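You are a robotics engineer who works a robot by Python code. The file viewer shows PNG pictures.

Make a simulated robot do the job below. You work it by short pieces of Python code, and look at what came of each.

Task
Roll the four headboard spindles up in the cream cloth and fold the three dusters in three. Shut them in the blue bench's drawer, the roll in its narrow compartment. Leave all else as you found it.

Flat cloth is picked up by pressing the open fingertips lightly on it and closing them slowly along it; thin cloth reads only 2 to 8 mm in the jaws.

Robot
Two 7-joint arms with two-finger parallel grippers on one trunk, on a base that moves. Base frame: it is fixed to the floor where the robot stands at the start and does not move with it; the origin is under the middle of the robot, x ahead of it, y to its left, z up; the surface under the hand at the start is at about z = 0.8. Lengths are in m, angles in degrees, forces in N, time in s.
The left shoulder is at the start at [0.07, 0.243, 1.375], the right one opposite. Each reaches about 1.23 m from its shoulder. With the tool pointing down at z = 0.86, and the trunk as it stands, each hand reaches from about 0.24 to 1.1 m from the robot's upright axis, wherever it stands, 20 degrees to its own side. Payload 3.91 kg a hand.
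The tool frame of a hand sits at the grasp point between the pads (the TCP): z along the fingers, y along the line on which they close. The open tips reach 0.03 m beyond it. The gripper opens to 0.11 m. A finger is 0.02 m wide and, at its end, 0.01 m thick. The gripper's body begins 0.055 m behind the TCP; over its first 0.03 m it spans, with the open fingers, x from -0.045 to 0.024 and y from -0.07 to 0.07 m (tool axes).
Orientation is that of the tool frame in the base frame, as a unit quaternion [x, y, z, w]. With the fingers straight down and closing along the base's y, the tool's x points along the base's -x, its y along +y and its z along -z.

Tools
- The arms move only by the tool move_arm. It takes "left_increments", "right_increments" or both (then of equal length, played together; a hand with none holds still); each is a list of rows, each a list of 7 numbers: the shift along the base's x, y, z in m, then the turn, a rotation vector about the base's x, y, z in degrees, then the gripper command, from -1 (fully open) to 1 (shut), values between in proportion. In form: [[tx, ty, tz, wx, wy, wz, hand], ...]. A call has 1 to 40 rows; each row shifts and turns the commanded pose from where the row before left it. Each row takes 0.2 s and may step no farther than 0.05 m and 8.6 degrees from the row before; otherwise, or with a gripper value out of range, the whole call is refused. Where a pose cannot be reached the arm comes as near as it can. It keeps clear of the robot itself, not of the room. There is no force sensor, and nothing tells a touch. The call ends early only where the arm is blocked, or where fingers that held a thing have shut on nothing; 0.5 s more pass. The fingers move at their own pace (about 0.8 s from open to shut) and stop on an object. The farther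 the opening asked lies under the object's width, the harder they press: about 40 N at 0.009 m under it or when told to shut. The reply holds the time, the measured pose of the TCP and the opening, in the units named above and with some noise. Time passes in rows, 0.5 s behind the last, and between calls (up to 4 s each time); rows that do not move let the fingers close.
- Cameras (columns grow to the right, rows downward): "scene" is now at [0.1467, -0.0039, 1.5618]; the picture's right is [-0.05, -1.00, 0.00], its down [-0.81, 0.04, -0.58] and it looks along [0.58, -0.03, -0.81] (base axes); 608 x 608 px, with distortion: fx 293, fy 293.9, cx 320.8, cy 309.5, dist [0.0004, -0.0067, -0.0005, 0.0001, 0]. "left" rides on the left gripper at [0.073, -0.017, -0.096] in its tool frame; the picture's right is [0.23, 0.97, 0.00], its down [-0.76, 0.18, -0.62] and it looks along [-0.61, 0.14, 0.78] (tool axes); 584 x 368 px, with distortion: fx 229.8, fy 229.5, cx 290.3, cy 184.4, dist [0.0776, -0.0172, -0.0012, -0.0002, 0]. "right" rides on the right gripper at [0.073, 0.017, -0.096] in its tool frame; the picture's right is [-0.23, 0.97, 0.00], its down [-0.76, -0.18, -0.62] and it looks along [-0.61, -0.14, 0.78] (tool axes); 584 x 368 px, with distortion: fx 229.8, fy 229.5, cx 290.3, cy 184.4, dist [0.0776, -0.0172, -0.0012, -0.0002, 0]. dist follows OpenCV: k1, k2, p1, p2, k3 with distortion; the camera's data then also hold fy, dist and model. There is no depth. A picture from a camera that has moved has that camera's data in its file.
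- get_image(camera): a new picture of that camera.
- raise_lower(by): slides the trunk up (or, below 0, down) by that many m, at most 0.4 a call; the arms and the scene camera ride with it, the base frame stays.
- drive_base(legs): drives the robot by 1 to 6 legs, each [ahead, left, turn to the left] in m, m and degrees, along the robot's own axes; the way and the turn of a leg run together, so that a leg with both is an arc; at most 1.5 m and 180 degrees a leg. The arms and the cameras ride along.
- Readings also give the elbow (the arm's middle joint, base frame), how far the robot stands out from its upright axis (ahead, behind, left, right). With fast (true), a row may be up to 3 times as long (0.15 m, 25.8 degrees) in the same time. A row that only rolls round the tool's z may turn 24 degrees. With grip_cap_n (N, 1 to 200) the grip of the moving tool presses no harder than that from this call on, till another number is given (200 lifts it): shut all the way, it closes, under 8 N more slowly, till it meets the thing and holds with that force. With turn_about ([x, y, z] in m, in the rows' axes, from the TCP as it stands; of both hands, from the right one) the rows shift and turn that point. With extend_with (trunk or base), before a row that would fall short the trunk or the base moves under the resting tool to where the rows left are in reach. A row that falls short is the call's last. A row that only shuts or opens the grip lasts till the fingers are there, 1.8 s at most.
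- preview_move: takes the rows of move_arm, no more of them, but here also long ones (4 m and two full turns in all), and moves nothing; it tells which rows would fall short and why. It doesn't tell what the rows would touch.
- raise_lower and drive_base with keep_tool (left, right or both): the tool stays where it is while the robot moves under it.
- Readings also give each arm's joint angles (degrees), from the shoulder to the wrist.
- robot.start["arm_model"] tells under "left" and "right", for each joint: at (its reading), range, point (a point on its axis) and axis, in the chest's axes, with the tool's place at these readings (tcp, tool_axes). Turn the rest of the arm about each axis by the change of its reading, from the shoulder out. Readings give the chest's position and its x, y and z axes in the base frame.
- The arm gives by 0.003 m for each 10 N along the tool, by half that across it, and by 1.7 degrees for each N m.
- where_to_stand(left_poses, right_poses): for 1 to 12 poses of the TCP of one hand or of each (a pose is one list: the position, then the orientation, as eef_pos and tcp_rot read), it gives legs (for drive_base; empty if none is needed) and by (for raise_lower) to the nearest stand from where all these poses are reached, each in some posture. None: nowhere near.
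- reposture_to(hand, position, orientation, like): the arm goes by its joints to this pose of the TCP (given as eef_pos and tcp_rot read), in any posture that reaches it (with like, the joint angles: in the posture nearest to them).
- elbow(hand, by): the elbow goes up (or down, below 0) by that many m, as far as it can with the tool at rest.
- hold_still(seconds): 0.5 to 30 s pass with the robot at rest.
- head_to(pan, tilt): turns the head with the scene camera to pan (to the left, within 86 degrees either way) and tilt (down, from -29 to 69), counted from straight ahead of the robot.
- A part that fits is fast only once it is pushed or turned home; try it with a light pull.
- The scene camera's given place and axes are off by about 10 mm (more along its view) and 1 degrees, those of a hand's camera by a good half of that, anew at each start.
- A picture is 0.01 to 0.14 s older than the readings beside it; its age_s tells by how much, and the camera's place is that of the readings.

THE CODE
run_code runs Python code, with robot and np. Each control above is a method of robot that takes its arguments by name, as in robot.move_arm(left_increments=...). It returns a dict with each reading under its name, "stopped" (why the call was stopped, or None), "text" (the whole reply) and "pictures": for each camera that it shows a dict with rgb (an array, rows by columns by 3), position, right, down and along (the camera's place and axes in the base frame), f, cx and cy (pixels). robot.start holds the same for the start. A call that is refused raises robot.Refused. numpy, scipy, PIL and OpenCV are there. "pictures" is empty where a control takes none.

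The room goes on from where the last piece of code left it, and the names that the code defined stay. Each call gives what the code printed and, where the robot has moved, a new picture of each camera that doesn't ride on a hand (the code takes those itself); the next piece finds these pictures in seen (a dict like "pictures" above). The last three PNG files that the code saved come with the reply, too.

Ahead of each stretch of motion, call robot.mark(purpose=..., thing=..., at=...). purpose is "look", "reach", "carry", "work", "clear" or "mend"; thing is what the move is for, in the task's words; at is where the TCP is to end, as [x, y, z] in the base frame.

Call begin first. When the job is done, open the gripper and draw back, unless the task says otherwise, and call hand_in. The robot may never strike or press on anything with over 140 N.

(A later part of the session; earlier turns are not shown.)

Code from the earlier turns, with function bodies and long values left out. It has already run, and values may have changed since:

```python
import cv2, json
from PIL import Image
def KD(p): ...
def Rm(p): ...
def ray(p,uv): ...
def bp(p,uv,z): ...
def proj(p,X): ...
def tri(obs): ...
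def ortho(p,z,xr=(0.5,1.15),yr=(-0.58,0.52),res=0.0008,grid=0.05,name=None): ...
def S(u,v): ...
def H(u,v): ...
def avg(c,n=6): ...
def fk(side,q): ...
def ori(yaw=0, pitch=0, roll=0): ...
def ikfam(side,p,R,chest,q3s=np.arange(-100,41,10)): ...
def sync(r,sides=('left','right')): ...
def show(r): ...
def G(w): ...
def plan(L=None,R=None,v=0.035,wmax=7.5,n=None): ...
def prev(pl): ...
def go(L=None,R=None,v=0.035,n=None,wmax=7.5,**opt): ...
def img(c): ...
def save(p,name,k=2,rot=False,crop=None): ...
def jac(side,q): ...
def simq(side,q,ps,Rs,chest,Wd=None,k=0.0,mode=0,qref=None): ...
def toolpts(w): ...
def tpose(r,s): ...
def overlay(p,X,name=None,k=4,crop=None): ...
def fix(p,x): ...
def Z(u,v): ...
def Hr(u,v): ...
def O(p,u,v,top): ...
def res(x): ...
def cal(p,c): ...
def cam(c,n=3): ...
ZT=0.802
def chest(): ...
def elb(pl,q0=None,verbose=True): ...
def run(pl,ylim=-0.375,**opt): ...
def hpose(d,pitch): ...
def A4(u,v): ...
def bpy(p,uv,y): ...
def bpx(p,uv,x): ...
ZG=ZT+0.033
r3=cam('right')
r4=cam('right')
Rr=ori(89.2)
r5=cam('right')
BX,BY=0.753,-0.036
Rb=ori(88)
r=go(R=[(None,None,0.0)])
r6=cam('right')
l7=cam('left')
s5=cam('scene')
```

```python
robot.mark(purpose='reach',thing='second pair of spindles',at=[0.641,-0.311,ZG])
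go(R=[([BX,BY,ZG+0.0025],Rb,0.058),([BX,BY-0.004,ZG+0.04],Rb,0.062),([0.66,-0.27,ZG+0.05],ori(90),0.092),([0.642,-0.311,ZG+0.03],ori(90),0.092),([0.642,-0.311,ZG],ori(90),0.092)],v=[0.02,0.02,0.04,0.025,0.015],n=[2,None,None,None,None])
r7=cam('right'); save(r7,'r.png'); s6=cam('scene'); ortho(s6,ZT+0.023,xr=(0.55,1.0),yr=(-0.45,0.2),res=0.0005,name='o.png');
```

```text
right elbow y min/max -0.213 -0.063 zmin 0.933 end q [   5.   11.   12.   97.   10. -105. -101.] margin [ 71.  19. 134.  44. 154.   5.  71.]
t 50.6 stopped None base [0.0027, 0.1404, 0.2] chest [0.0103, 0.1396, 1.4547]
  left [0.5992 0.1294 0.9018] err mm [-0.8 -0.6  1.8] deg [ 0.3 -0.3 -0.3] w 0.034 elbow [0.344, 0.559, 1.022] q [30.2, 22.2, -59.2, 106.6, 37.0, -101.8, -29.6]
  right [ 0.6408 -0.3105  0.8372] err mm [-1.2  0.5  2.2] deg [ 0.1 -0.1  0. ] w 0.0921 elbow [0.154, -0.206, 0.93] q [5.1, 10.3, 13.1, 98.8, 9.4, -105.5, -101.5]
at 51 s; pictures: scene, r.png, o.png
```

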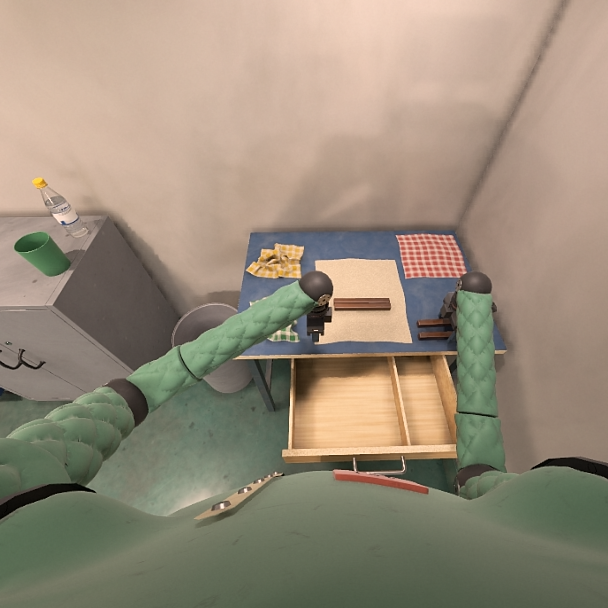

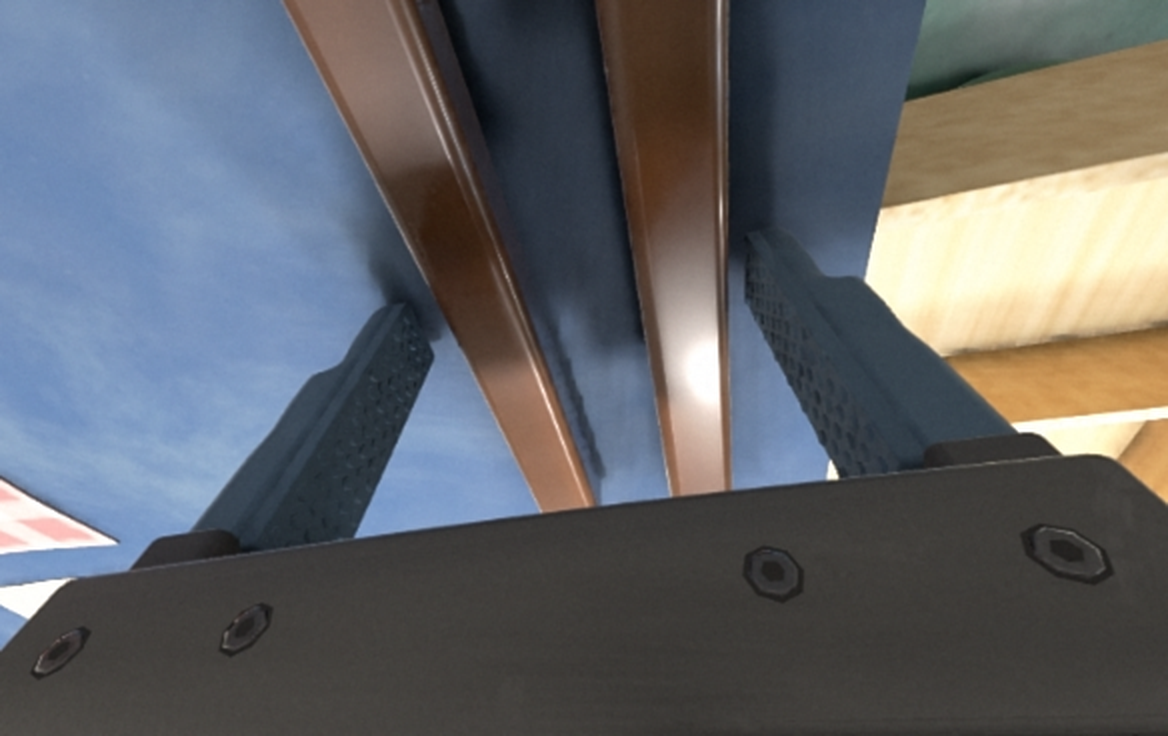

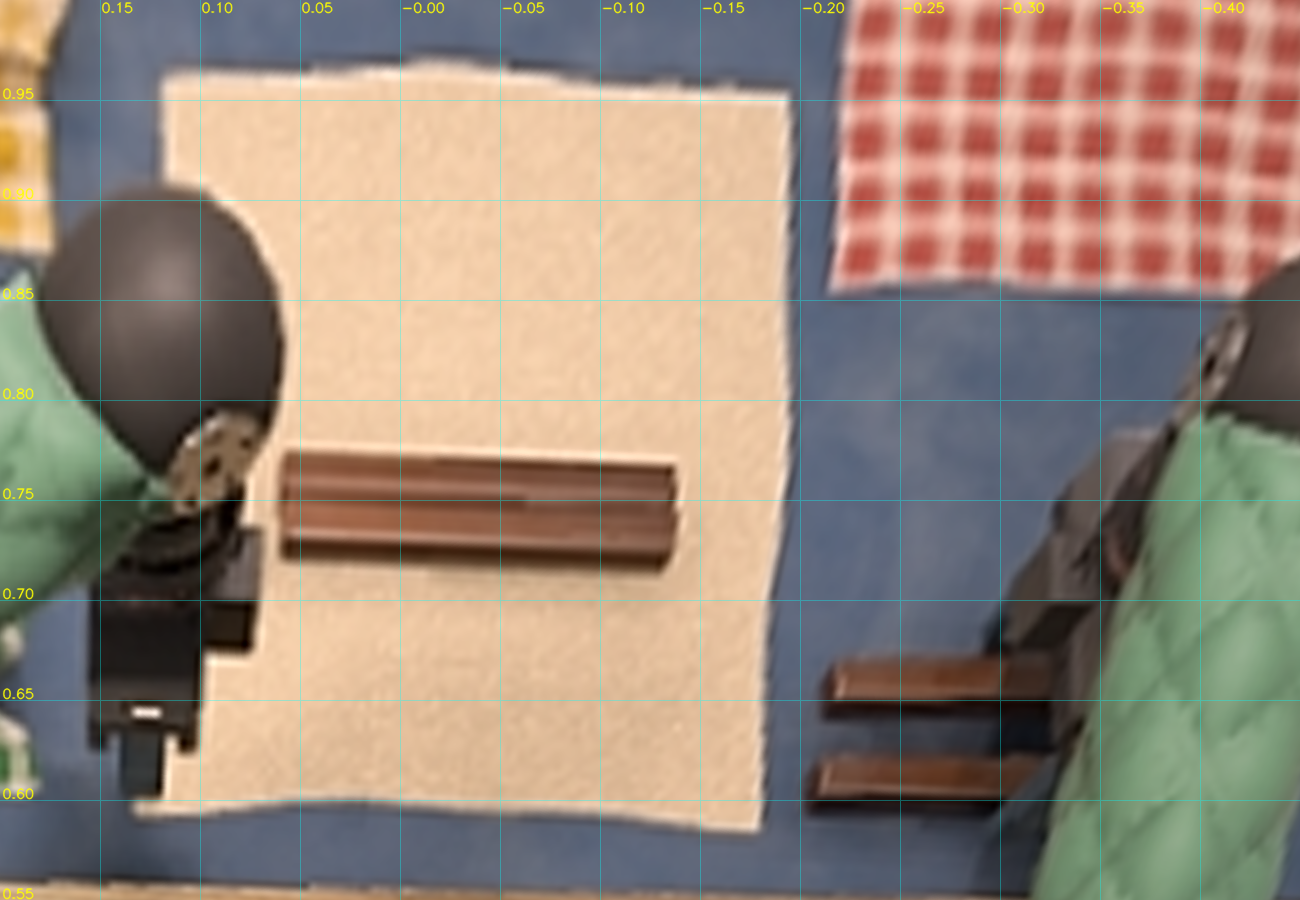

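```python
robot.mark(purpose='carry',thing='second pair of spindles',at=[BX,BY,ZG+0.025])
r=go(R=[(None,None,0.0)])
assert 0.04<r['right_width']<0.047
go(R=[([0.655,-0.295,ZG+0.04],ori(90),0.0),([0.742,-0.08,ZG+0.055],Rb,0.0),([BX,BY,ZG+0.04],Rb,0.0),([BX,BY,ZG+0.0245],Rb,0.0)],v=[0.02,0.04,0.02,0.008])
r8=cam('right'); save(r8,'r.png'); l8=cam('left'); save(l8,'l.png',k=5,crop=(300,140,500,280))
```

```text
right elbow y min/max -0.208 -0.208 zmin 0.932 end q [   6.   10.   13.   97.    9. -105. -101.] margin [ 72.  33. 134.  47. 155.  10.  71.]
t 55.8 stopped None base [0.0027, 0.1404, 0.2] chest [0.0103, 0.1396, 1.4547]
  left [0.5992 0.1294 0.9018] err mm [-0.8 -0.6  1.8] deg [ 0.3 -0.3 -0.3] w 0.034 elbow [0.344, 0.559, 1.022] q [30.2, 22.2, -59.2, 106.7, 37.0, -101.8, -29.6]
  right [ 0.6407 -0.3105  0.8374] err mm [-1.3  0.5  2.4] deg [0.1 0.1 0.1] w 0.0429 elbow [0.154, -0.208, 0.931] q [5.2, 10.5, 12.9, 98.7, 9.5, -105.7, -101.4]
right elbow y min/max -0.209 -0.062 zmin 0.934 end q [  17.   -4.   -3.   88.   -3. -105.  -85.] margin [ 72.  19. 135.  45. 155.   5.  71.]
t 60.1 stopped None base [0.0027, 0.1404, 0.2] chest [0.0117, 0.142, 1.4551]
  left [0.5992 0.1309 0.9018] err mm [-0.8  0.9  1.8] deg [ 0.2 -0.3 -0.3] w 0.034 elbow [0.343, 0.559, 1.022] q [30.1, 22.2, -59.2, 106.8, 36.9, -101.9, -29.5]
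  right [ 0.7521 -0.0358  0.8616] err mm [-0.9  0.2  2.1] deg [0.  0.2 0.2] w 0.0429 elbow [0.256, -0.063, 0.948] q [16.2, -3.9, -2.7, 90.6, -3.0, -106.6, -85.3]
at 62 s; pictures: scene, r.png, l.png
```

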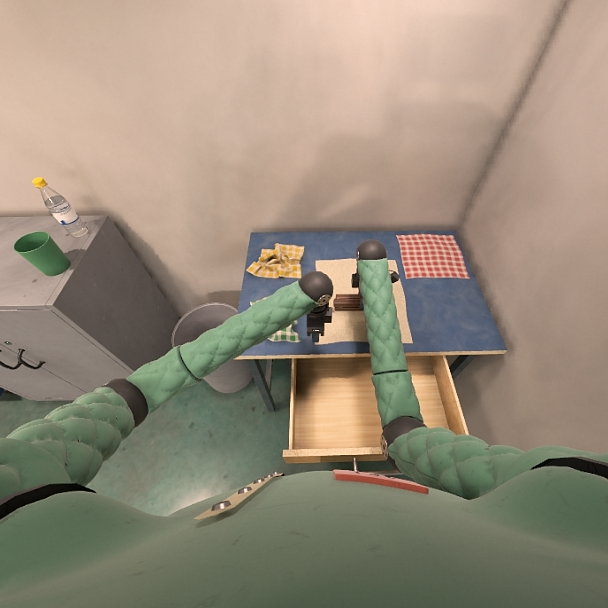

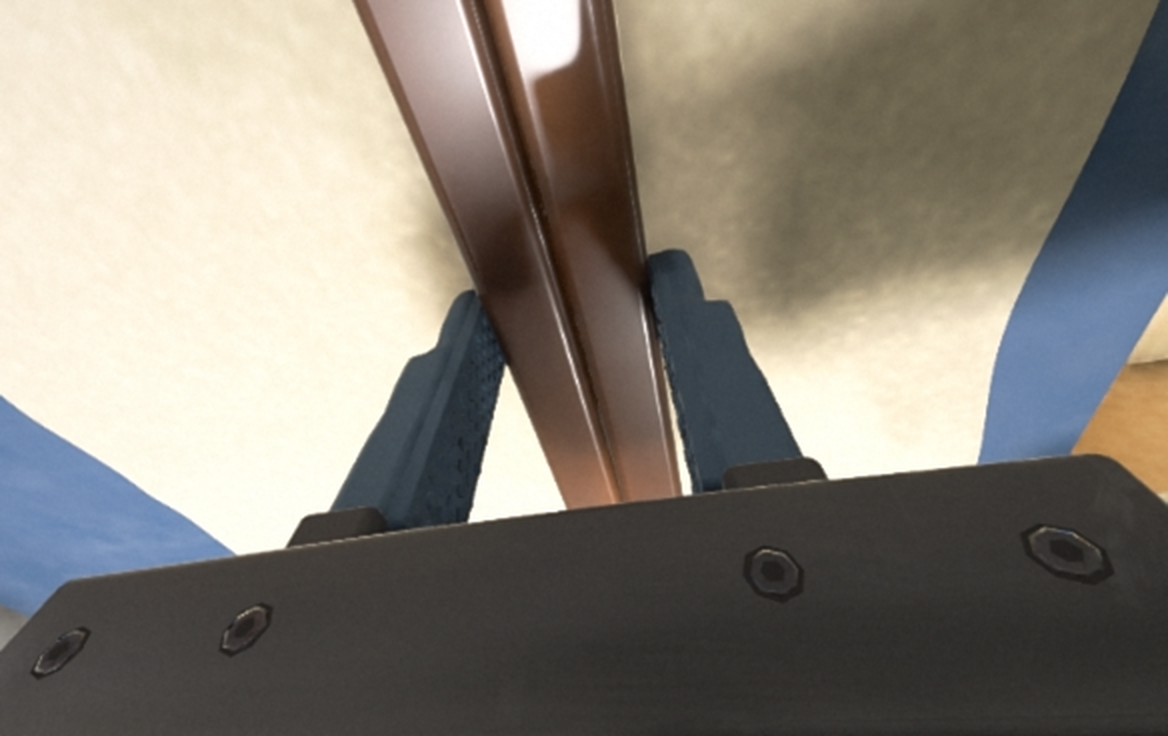

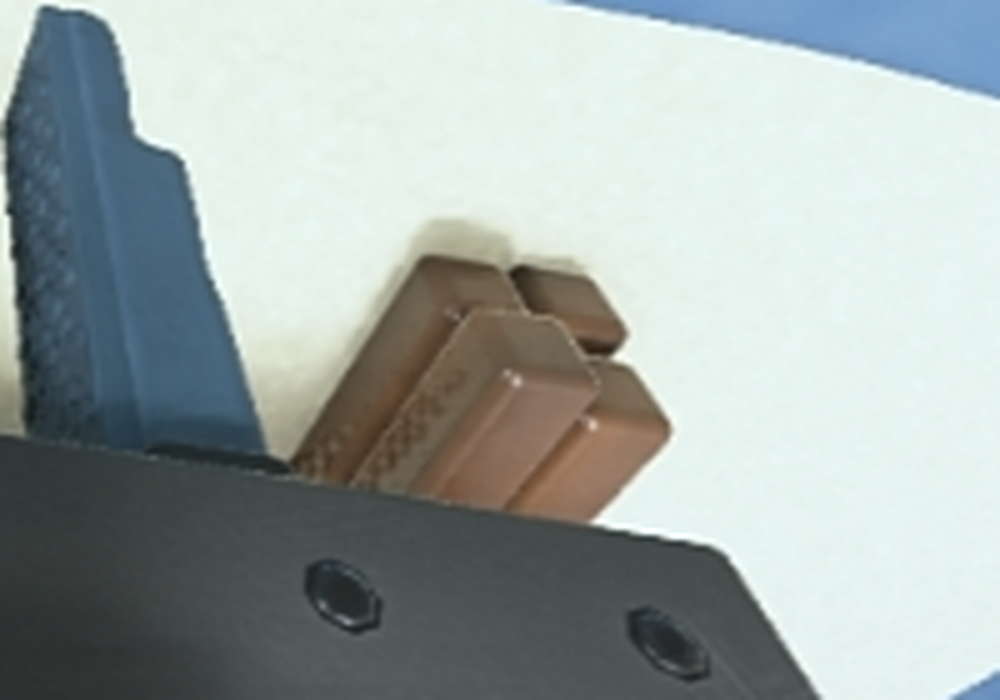

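```python
W0=0.036
eL=np.array([0.605,0.103]); eR=np.array([0.599,-0.163])
RL=ori(-92); RR=ori(88)
pL=np.r_[eL+[0.006+W0/2,0],ZT+0.028]; pR=np.r_[eR+[0.006+W0/2,0],ZT+0.028]
robot.mark(purpose='reach',thing="cream cloth's near edge",at=pR.tolist())
up=lambda h: np.array([0,0,h])
go(R=[([BX,BY,ZG+0.0235],Rb,0.06),([BX,BY-0.003,ZG+0.062],Rb,0.06),(pR+[0.012,0.01,0.045],RR,W0),(pR+up(0.012),RR,W0),(pR+up(0.001),RR,W0)],
   L=[(None,None,None),(None,None,W0),(pL+up(0.04),RL,W0),(pL+up(0.012),RL,W0),(pL+up(0.001),RL,W0)],v=[0.02,0.02,0.04,0.02,0.005],n=[2,None,None,None,None])
def both(name='h.png',k=3,crop=(150,60,440,250),n=2):
    a,b=cam('left',n),cam('right',n)
    ims=[np.array(Image.fromarray(p['rgb']).crop(crop).resize((int((crop[2]-crop[0])*k),int((crop[3]-crop[1])*k)),Image.LANCZOS)) for p in(a,b)]
    Image.fromarray(np.hstack(ims)).save(name); return a,b
a,b=both()
```

```text
left elbow y min/max 0.520 0.556 zmin 1.014 end q [ 30.  18. -61.  94.  35. -94. -33.] margin [ 96.  41.  86.  39. 126.  14. 139.]
right elbow y min/max -0.129 -0.062 zmin 0.919 end q [   2.    3.    4.  103.    2. -106.  -92.] margin [ 68.  19. 143.  39. 161.   4.  80.]
t 71.4 stopped None base [0.0027, 0.1404, 0.2] chest [0.0101, 0.1405, 1.4547]
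  left [0.6285 0.1029 0.8331] err mm [-0.5 -0.1  2.1] deg [ 0.2 -0.3 -0.3] w 0.034 elbow [0.35, 0.524, 1.013] q [30.4, 18.3, -61.3, 96.0, 34.5, -95.0, -32.5]
  right [ 0.6215 -0.1631  0.8329] err mm [-1.5 -0.1  1.9] deg [-0.1 -0.1  0.2] w 0.0359 elbow [0.127, -0.127, 0.917] q [2.1, 2.4, 4.7, 104.8, 2.2, -106.6, -92.2]
at 71 s; pictures: scene, h.png
```

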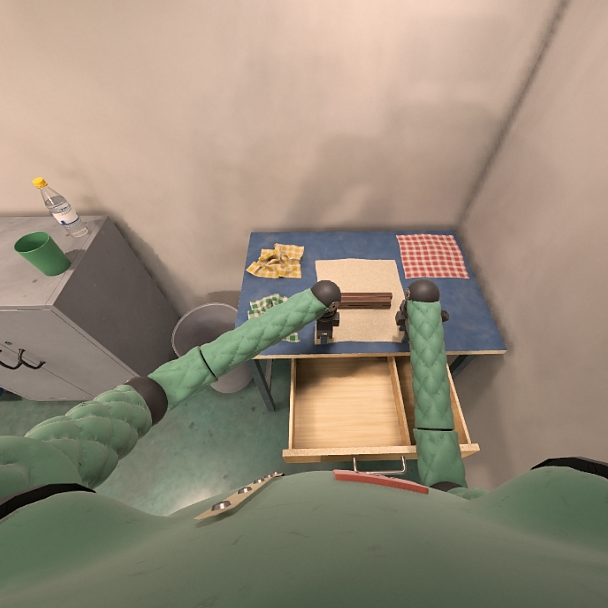

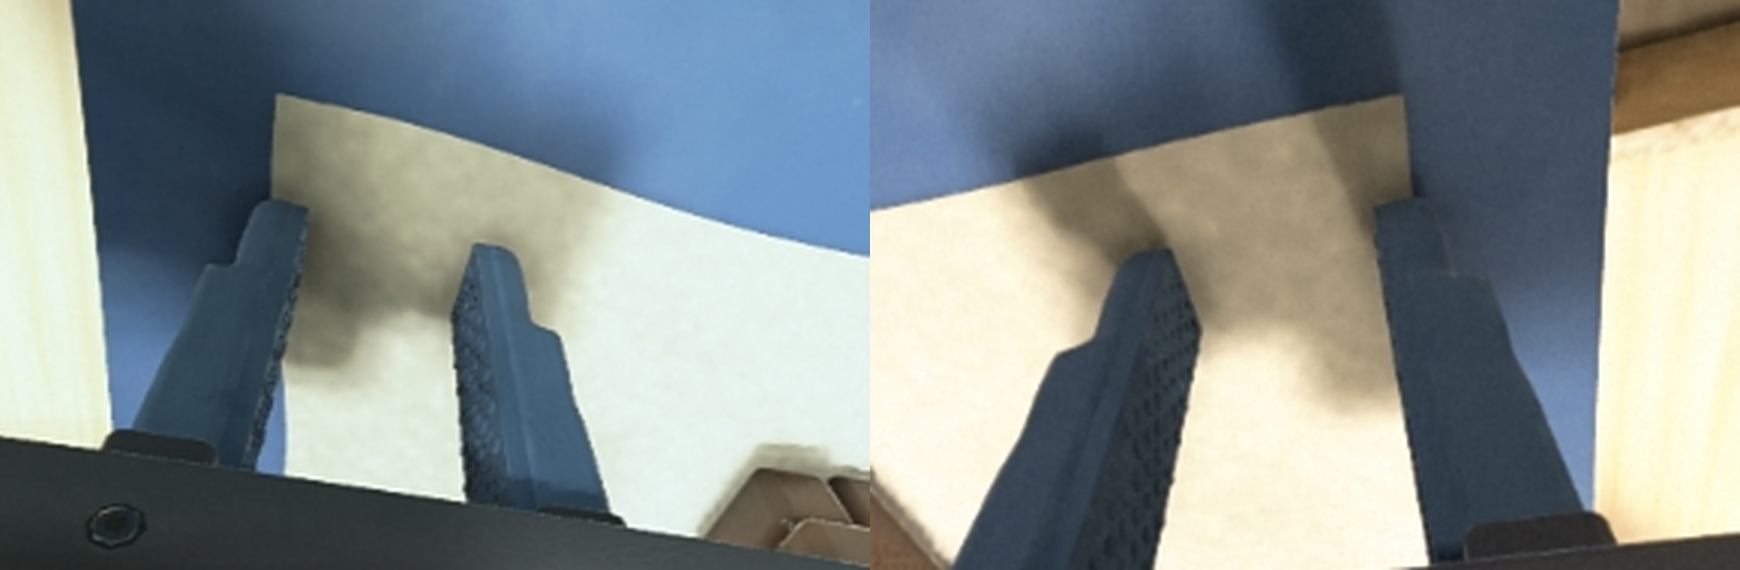

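```python
go(L=[(pL+up(-0.002),RL,W0)],R=[(pR+up(-0.002),RR,W0)],n=[1])
a,b=both()
```

```text
left elbow y min/max 0.519 0.519 zmin 1.014 end q [ 30.  18. -61.  94.  35. -94. -33.] margin [ 96.  41.  86.  50. 129.  21. 139.]
right elbow y min/max -0.127 -0.127 zmin 0.919 end q [   3.    2.    5.  102.    2. -106.  -92.] margin [ 69.  25. 142.  42. 162.   9.  80.]
t 72.0 stopped None base [0.0028, 0.1404, 0.2] chest [0.0094, 0.1407, 1.4549]
  left [0.6285 0.103  0.8316] err mm [-0.5  0.   3.6] deg [ 0.2 -0.3 -0.3] w 0.034 elbow [0.35, 0.523, 1.013] q [30.4, 18.3, -61.3, 95.8, 34.5, -94.8, -32.6]
  right [ 0.6214 -0.1623  0.8317] err mm [-1.6  0.7  3.7] deg [-0.1 -0.1  0.2] w 0.0359 elbow [0.127, -0.126, 0.917] q [2.1, 2.4, 4.6, 104.6, 2.2, -106.4, -92.2]
at 72 s; pictures: scene, h.png
```

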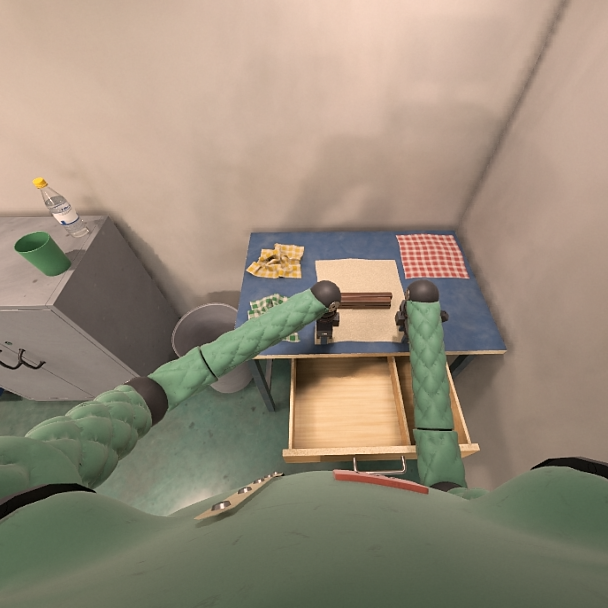

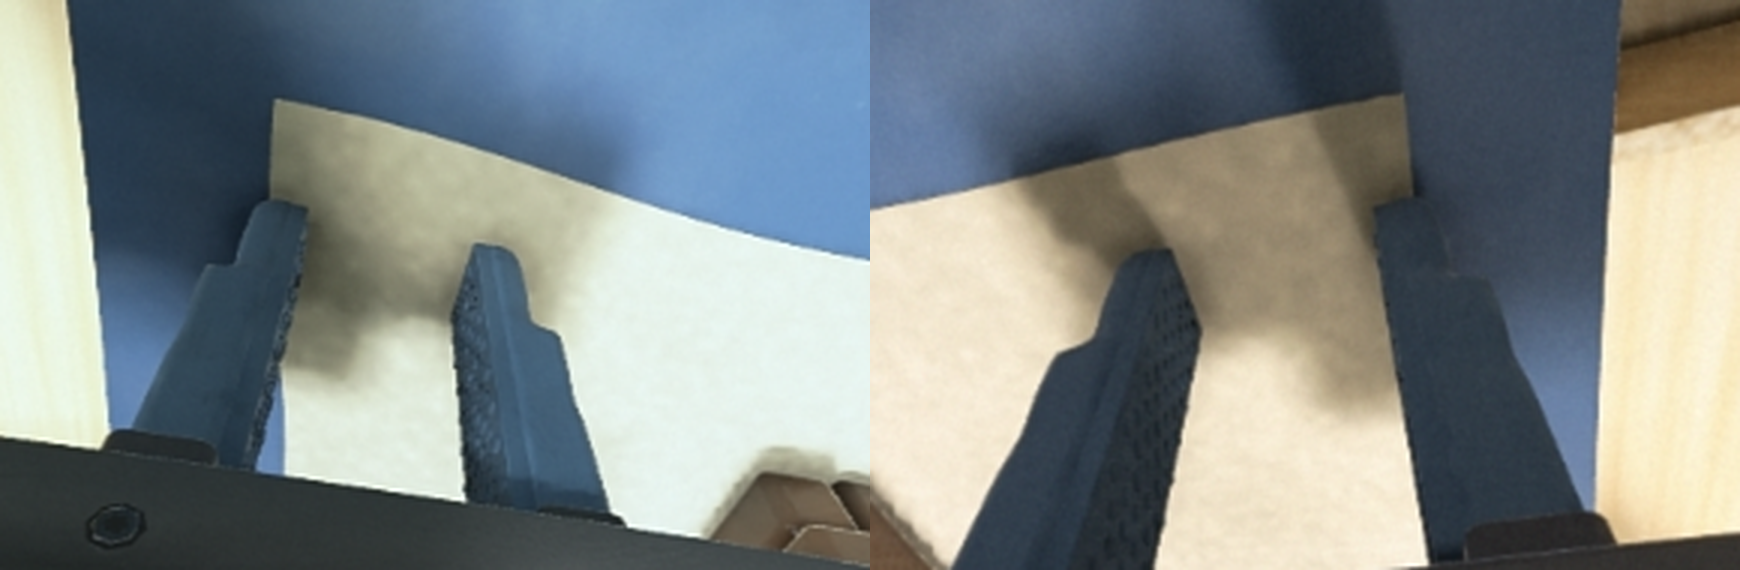

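```python
robot.mark(purpose='work',thing='cream cloth',at=(pR+[0.015,0,-0.002]).tolist())
dx=np.array([0.015,0,0])
go(L=[(pL+up(-0.002)+dx,RL,0.004),(None,None,0.0)],R=[(pR+up(-0.002)+dx,RR,0.004),(None,None,0.0)],n=[7,2],grip_cap_n=30)
a,b=both()
```

```text
left elbow y min/max 0.514 0.517 zmin 1.015 end q [ 31.  17. -61.  92.  36. -93. -34.] margin [ 96.  40.  86.  51. 128.  21. 138.]
right elbow y min/max -0.127 -0.127 zmin 0.919 end q [   4.    2.    4.  100.    2. -105.  -92.] margin [ 69.  25. 142.  42. 162.   9.  80.]
t 74.6 stopped None base [0.0028, 0.1404, 0.2] chest [0.0096, 0.1406, 1.4547]
  left [0.6432 0.1031 0.8316] err mm [-0.8  0.1  3.6] deg [-0.1 -0.2 -0.1] w 0.0 elbow [0.357, 0.519, 1.016] q [31.2, 17.9, -60.9, 94.2, 35.1, -94.2, -33.5]
  right [ 0.6371 -0.1619  0.8317] err mm [-0.9  1.1  3.7] deg [-0.1  0.1  0.2] w 0.0019 elbow [0.143, -0.128, 0.919] q [3.8, 2.6, 4.3, 102.7, 2.3, -106.4, -92.0]
at 75 s; pictures: scene, h.png
```

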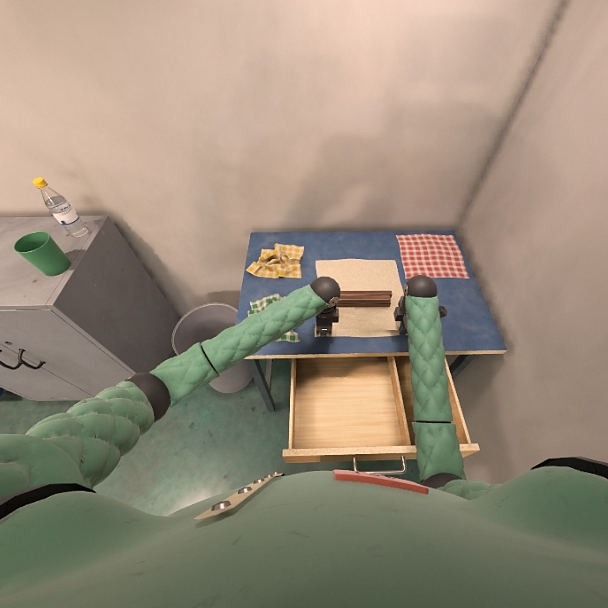

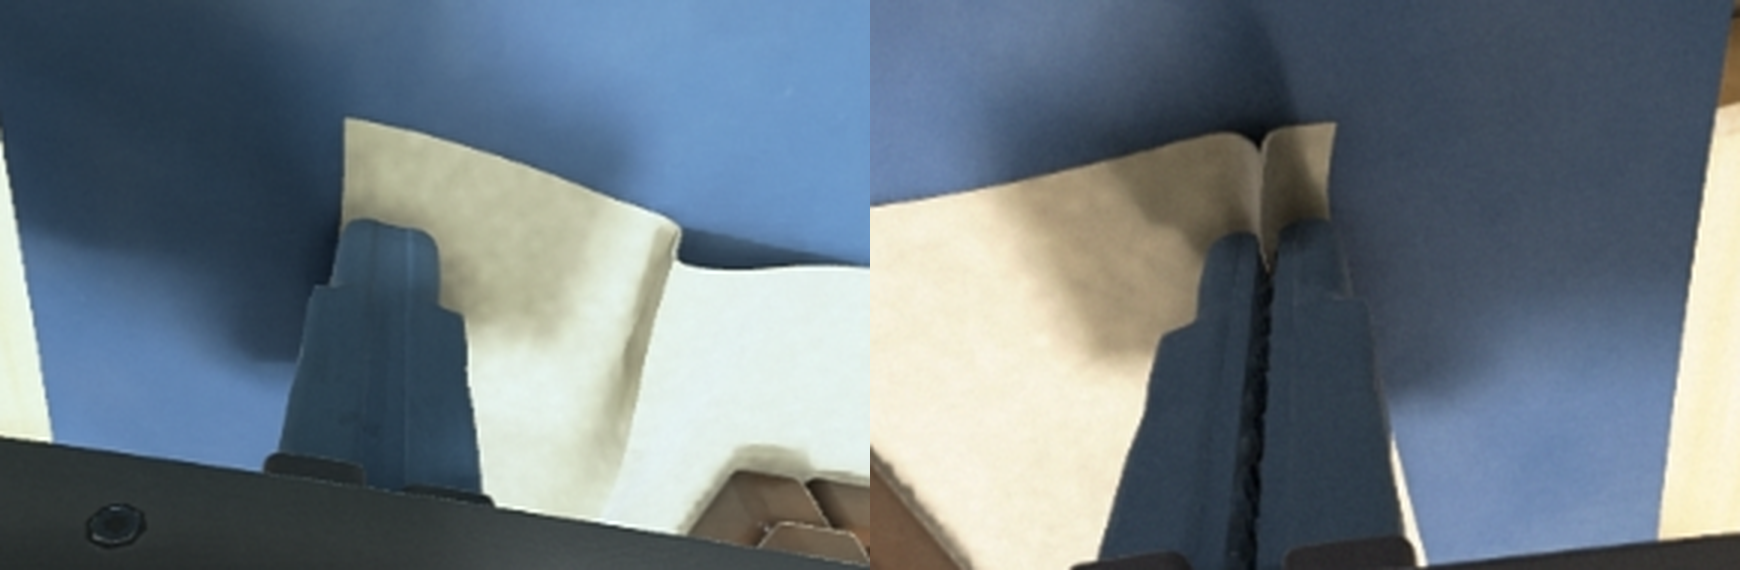

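```python
robot.mark(purpose='mend',thing='cream cloth, left pinch',at=pL.tolist())
go(L=[(pL+up(-0.002),RL,0.038)],n=[5])
a,b=both()
```

```text
left elbow y min/max 0.515 0.519 zmin 1.015 end q [ 30.  18. -61.  94.  35. -94. -33.] margin [ 96.  41.  86.  50. 128.  21. 138.]
t 76.1 stopped None base [0.0028, 0.1404, 0.2] chest [0.0098, 0.1406, 1.4547]
  left [0.6286 0.1032 0.8316] err mm [-0.4  0.2  3.6] deg [ 0.3 -0.2 -0.1] w 0.0375 elbow [0.35, 0.523, 1.013] q [30.4, 18.3, -61.3, 95.8, 34.5, -95.0, -32.5]
  right [ 0.6371 -0.1619  0.8317] err mm [-0.9  1.1  3.7] deg [-0.1  0.1  0.2] w 0.0019 elbow [0.143, -0.128, 0.919] q [3.8, 2.6, 4.3, 102.8, 2.3, -106.4, -92.0]
at 76 s; pictures: scene, h.png
```

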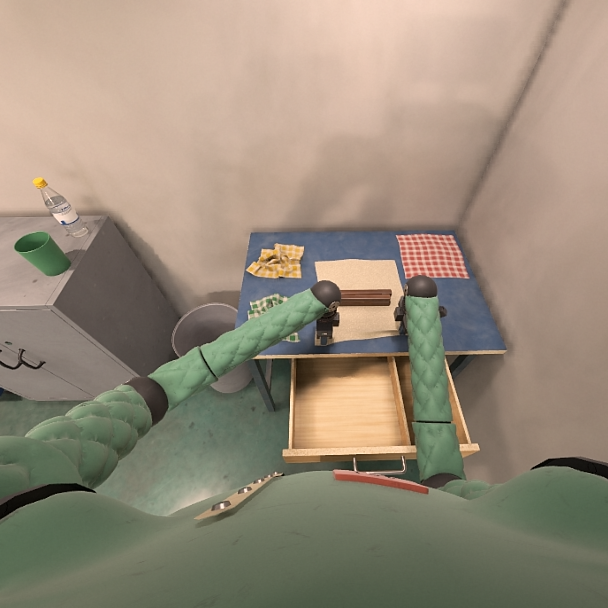

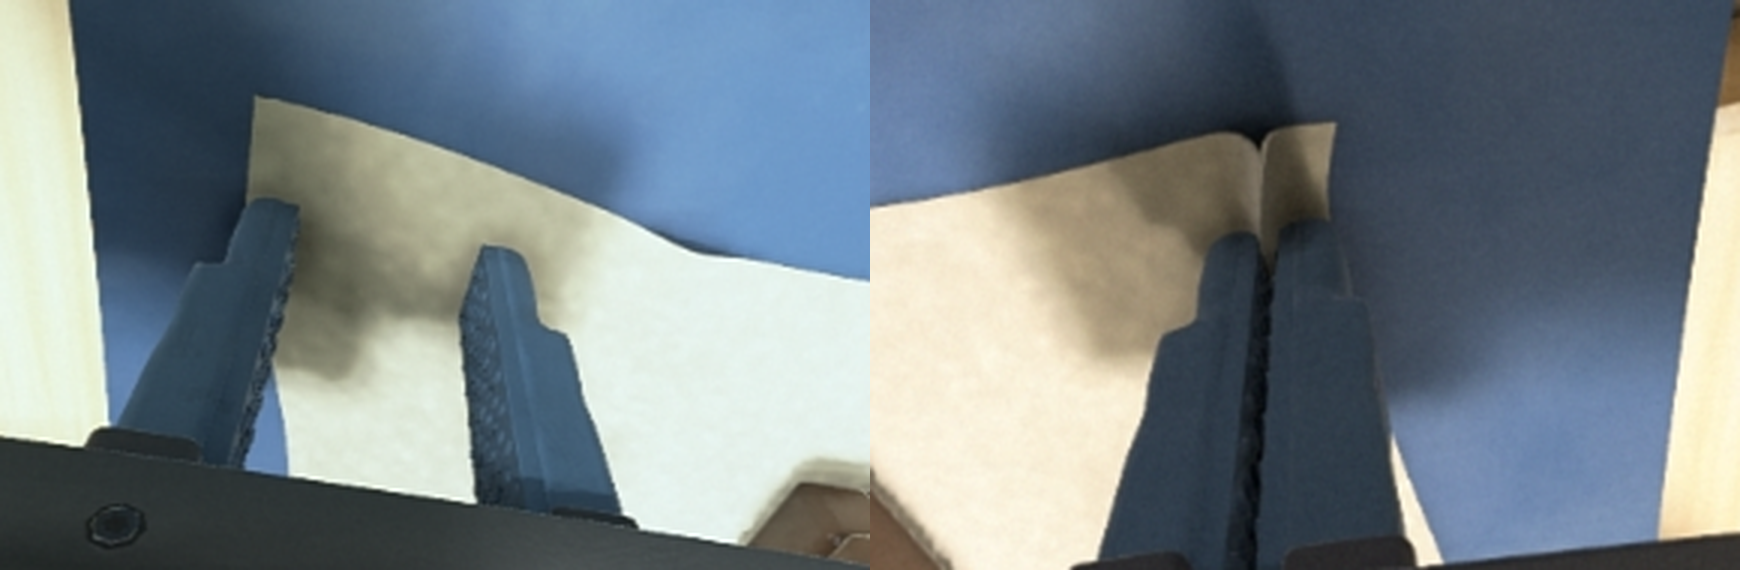

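```python
s7=cam('scene',6); ortho(s7,ZT+0.045,xr=(0.55,1.0),yr=(-0.3,0.2),res=0.0005,name='o.png'); save(a,'l.png'); save(b,'r.png')
```

```text
at 76 s; pictures: o.png, l.png, r.png
```

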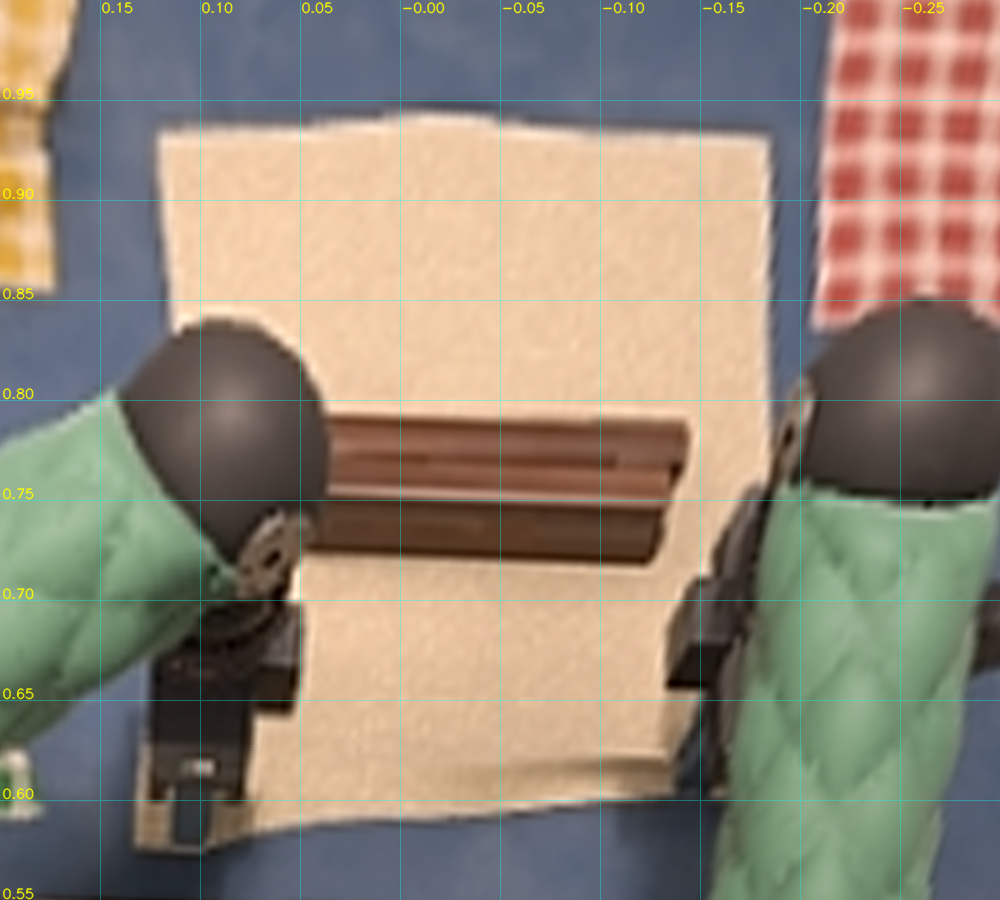

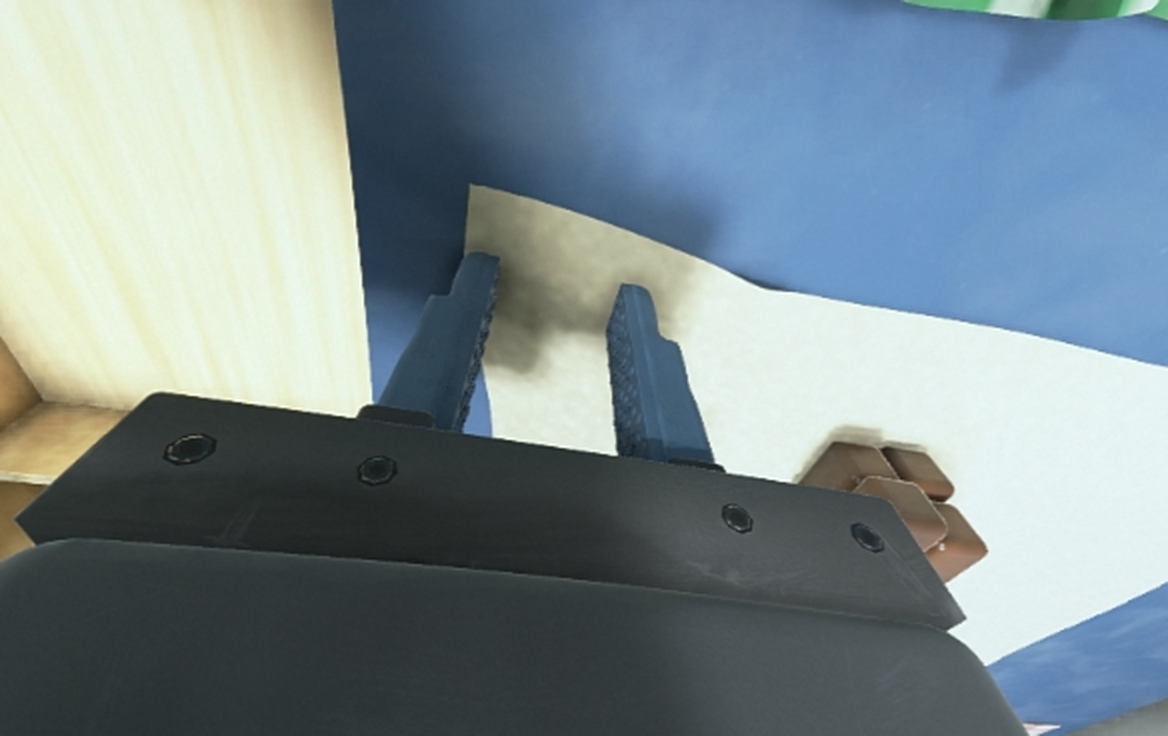

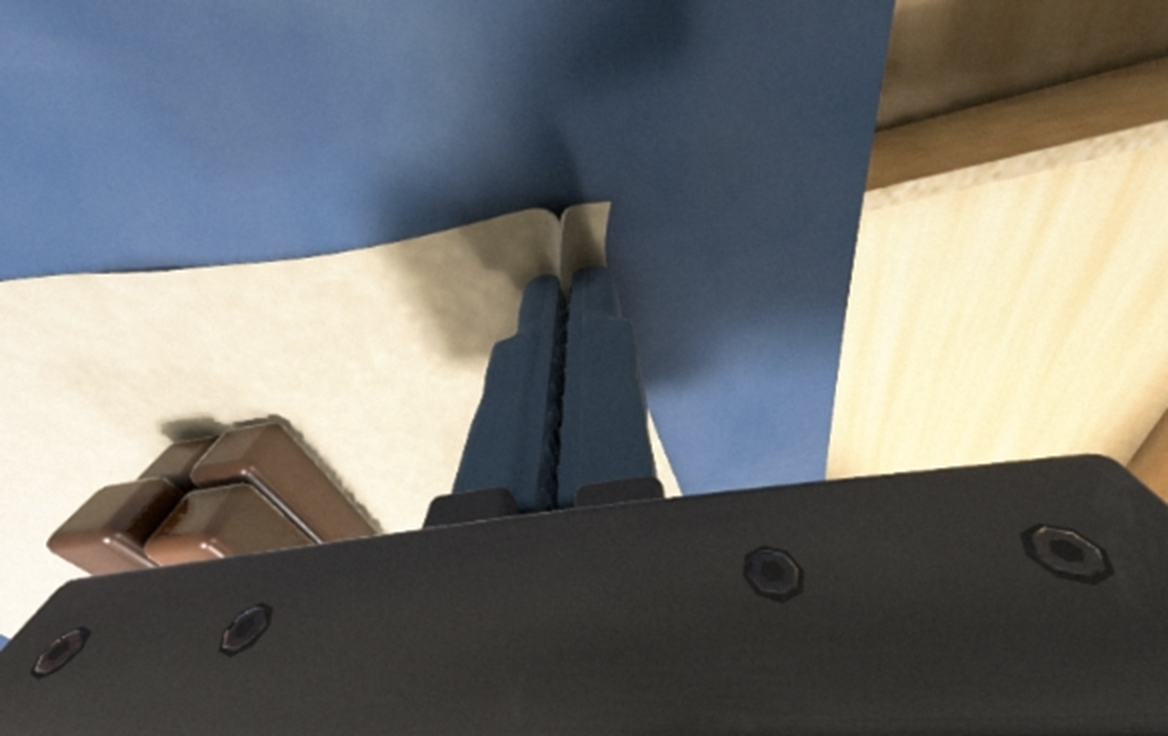

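```python
RL2=ori(-92,-0.55)
go(L=[(pL+up(-0.0028),RL2,0.038),(pL+up(-0.0028)+[0.014,0,0],RL2,0.004),(None,None,0.0)],n=[2,7,2])
a,b=both()
s7=cam('scene',2); ortho(s7,ZT+0.045,xr=(0.55,1.0),yr=(-0.3,0.2),res=0.0007,name='o.png');
```

```text
left elbow y min/max 0.513 0.518 zmin 1.014 end q [ 31.  17. -61.  92.  36. -94. -34.] margin [ 96.  40.  86.  50. 128.  21. 138.]
t 79.2 stopped None base [0.0028, 0.1404, 0.2] chest [0.0094, 0.1407, 1.4547]
  left [0.6424 0.1028 0.8315] err mm [-0.6 -0.2  4.3] deg [ 0.  -0.2 -0.1] w 0.0019 elbow [0.357, 0.518, 1.016] q [31.2, 17.7, -60.8, 93.9, 35.6, -94.7, -33.6]
  right [ 0.637  -0.1619  0.8317] err mm [-1.   1.1  3.7] deg [-0.1  0.1  0.2] w 0.0019 elbow [0.143, -0.128, 0.919] q [3.8, 2.6, 4.3, 102.7, 2.3, -106.4, -92.0]
at 79 s; pictures: scene, h.png, o.png
```

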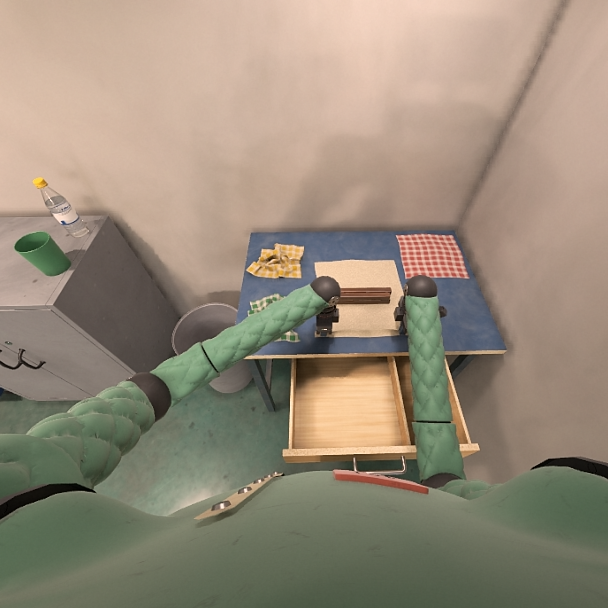

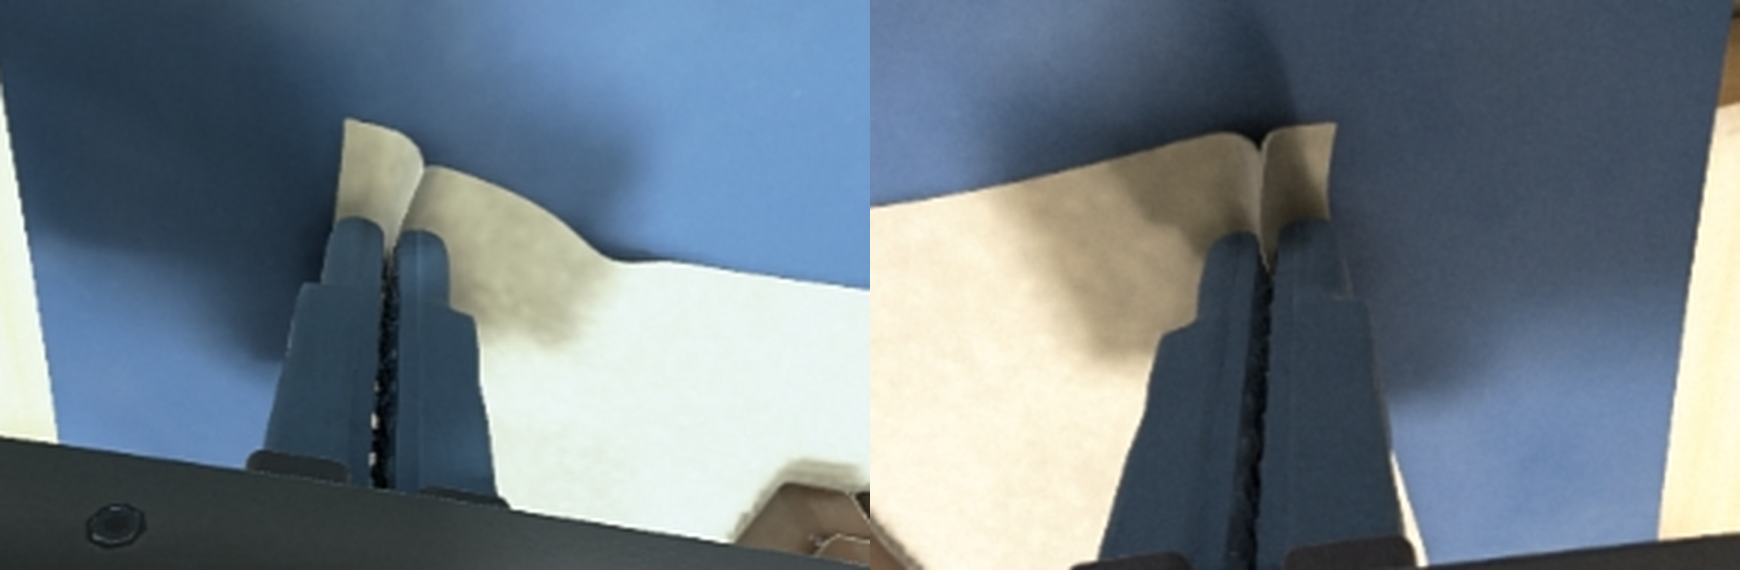

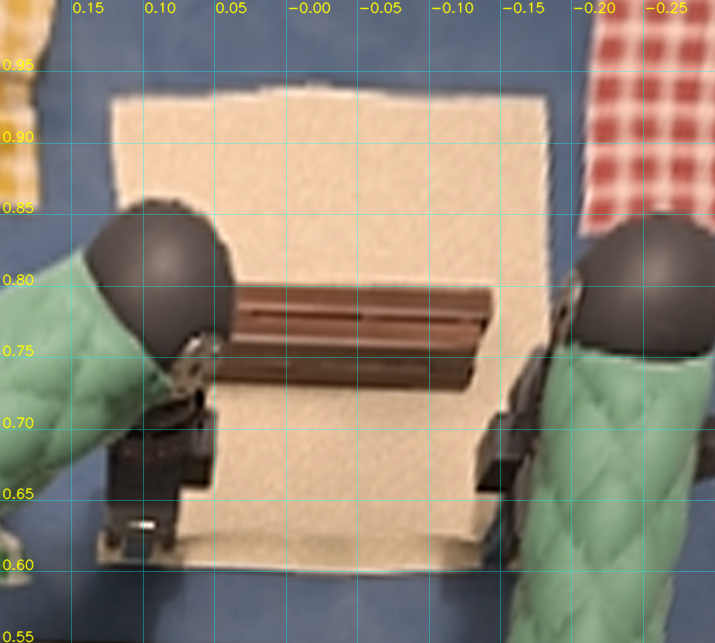

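```python
def tipw(side,x,y,z,pitch,w=0.0,yaw=-2,roll=0):
    R=ori((-90 if side=='left' else 90)+yaw,pitch,roll)
    return (np.array([x,y,z])-0.03*R.apply([0,0,1]),R,w)
path=[(0.650,0.830,4),(0.685,0.878,10),(0.745,0.908,8),(0.800,0.898,2),(0.832,0.865,-6),(0.842,0.834,-12)]
L=[tipw('left',x+0.003,0.102-0.035*(x-0.64),z,p) for x,z,p in path]
R=[tipw('right',x-0.003,-0.163-0.035*(x-0.64),z,p) for x,z,p in path]
pl=plan(L,R,v=0.032); prev(pl); elb(pl)
robot.mark(purpose='work',thing='cream cloth over the spindles',at=R[-1][0].tolist())
run(pl)
a,b=both(k=1.5,crop=(0,0,584,300),n=1)
s7=cam('scene',2); save(s7,'a.png',k=6,crop=(290,240,450,360))
```

```text
13 rows: every row is in reach
left elbow y min/max 0.385 0.522 zmin 1.020 end q [ 48.   3. -55.  53.  47. -95. -53.] margin [ 97.  26.  86.  46. 117.  19. 119.]
right elbow y min/max -0.138 -0.128 zmin 0.921 end q [  32.    4.    2.   65.    1. -110.  -92.] margin [ 70.  25. 142.  38. 161.   5.  80.]
left elbow y min/max 0.385 0.522 zmin 1.020 end q [ 48.   3. -55.  53.  47. -95. -53.] margin [ 97.  26.  86.  46. 117.  19. 119.]
right elbow y min/max -0.138 -0.128 zmin 0.921 end q [  32.    4.    2.   65.    1. -110.  -92.] margin [ 70.  25. 142.  38. 161.   5.  80.]
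t 82.5 stopped None base [0.0028, 0.1404, 0.2] chest [0.0151, 0.1395, 1.4546]
  left [0.8501 0.0945 0.8661] err mm [-1.1 -0.4  2.8] deg [ 0.1 -0.4 -0.2] w 0.0019 elbow [0.484, 0.401, 1.106] q [47.6, 5.0, -55.1, 58.6, 46.8, -96.6, -51.3]
  right [ 0.8433 -0.1695  0.8656] err mm [-1.9  0.6  2.3] deg [ 0.2 -0.2  0.3] w 0.0019 elbow [0.374, -0.14, 1.008] q [30.2, 4.0, 1.9, 70.0, 2.0, -111.6, -91.5]
at 83 s; pictures: scene, h.png, a.png
```

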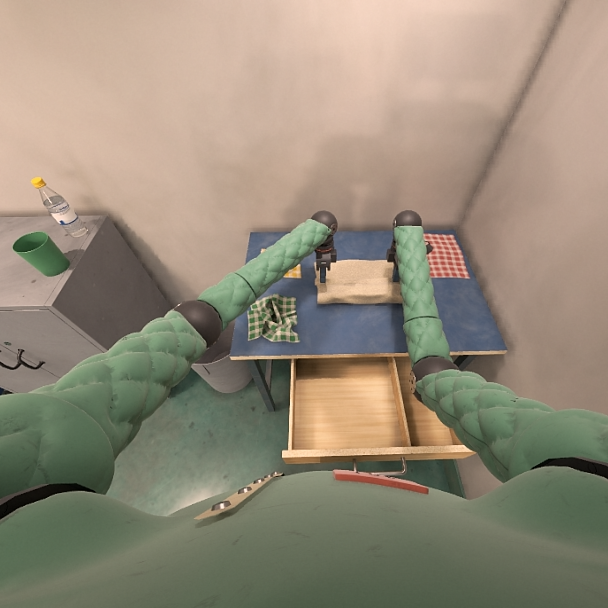

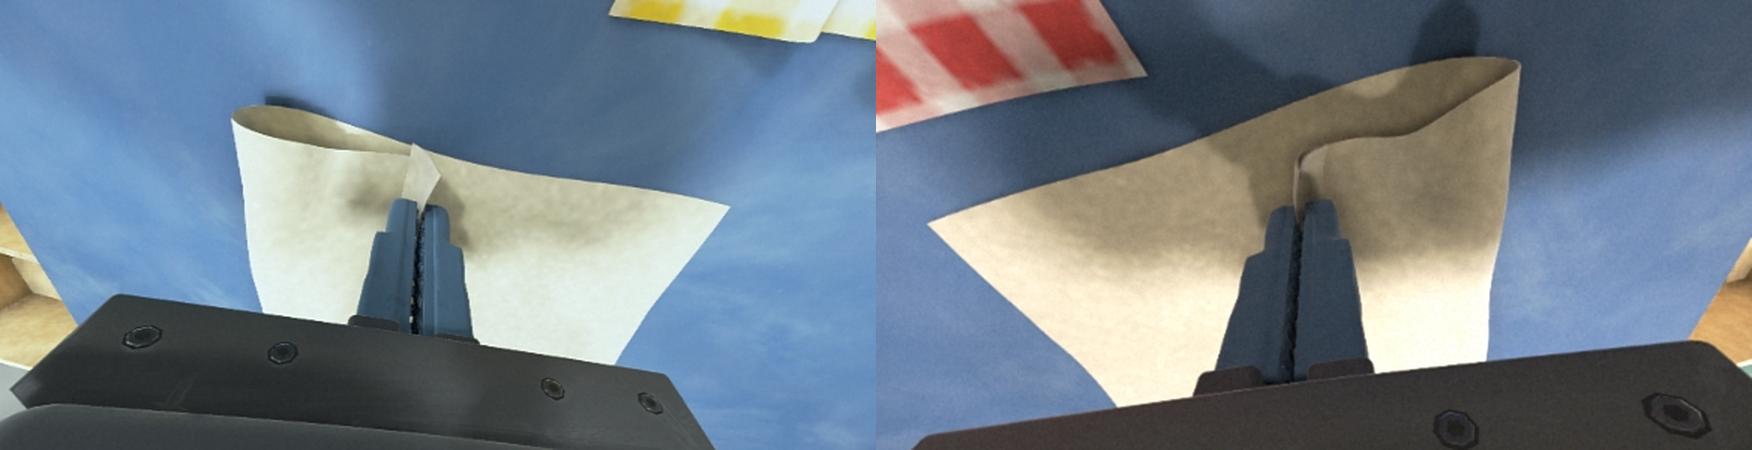

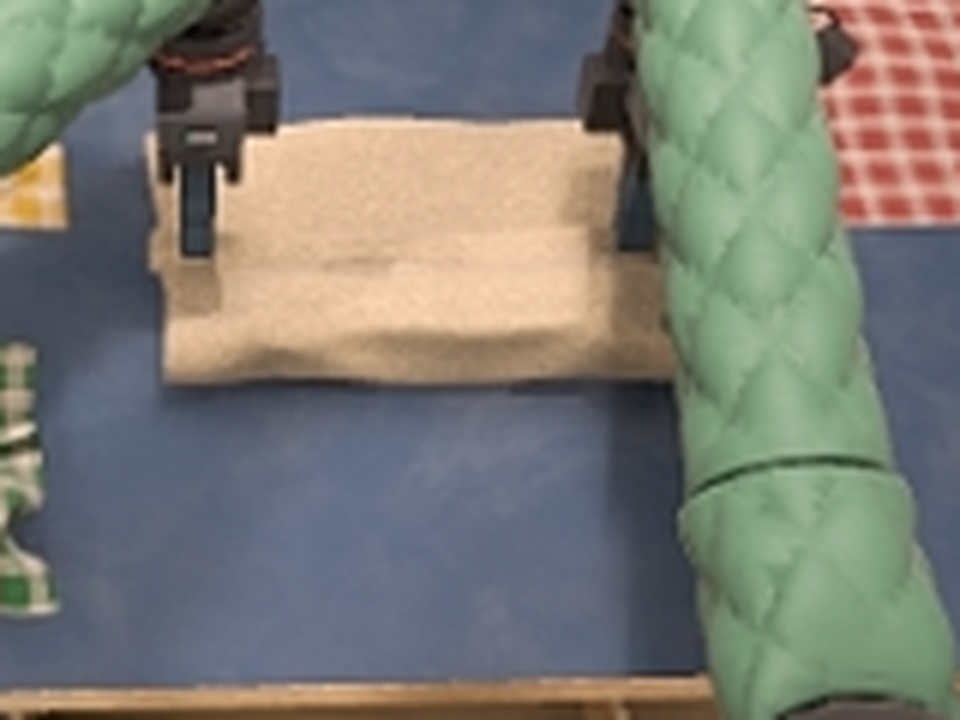

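```python
def A6(u,v): return (290+(u+.5)/6-.5,240+(v+.5)/6-.5)
s7=cam('scene',8)
print('stack top near edge',bp(s7,[A6(400,332),A6(550,332)],0.85).round(3))
print('fold',bp(s7,[A6(170,382),A6(420,383),A6(640,381)],0.812).round(3))
print('left fold',bp(a,[(232/1.5,118/1.5)],0.812).round(3),'far corner',bp(a,[(730/1.5,207/1.5)],0.802).round(3))
print('right fold',bp(b,[(644/1.5,63/1.5)],0.812).round(3),'far corner',bp(b,[((927-876)/1.5,224/1.5)],0.802).round(3))
g=cv2.cvtColor(s7['rgb'],cv2.COLOR_RGB2GRAY)[245:315,305:415].astype(float)
g=np.clip((g-150)/(235-150),0,1)*255
Image.fromarray(g.astype(np.uint8)).resize((1100,700),Image.BICUBIC).save('a.png')
a,b=both(k=5,crop=(130,20,440,180),n=4)
```

```text
stack top near edge [[ 0.765 -0.019  0.85 ]
 [ 0.762 -0.105  0.85 ]]
fold [[ 0.763  0.114  0.812]
 [ 0.756 -0.033  0.812]
 [ 0.752 -0.164  0.812]]
left fold [[0.749 0.107 0.812]] far corner [[0.971 0.121 0.802]]
right fold [[ 0.742 -0.193  0.812]] far corner [[ 0.974 -0.201  0.802]]
at 83 s; pictures: a.png
```

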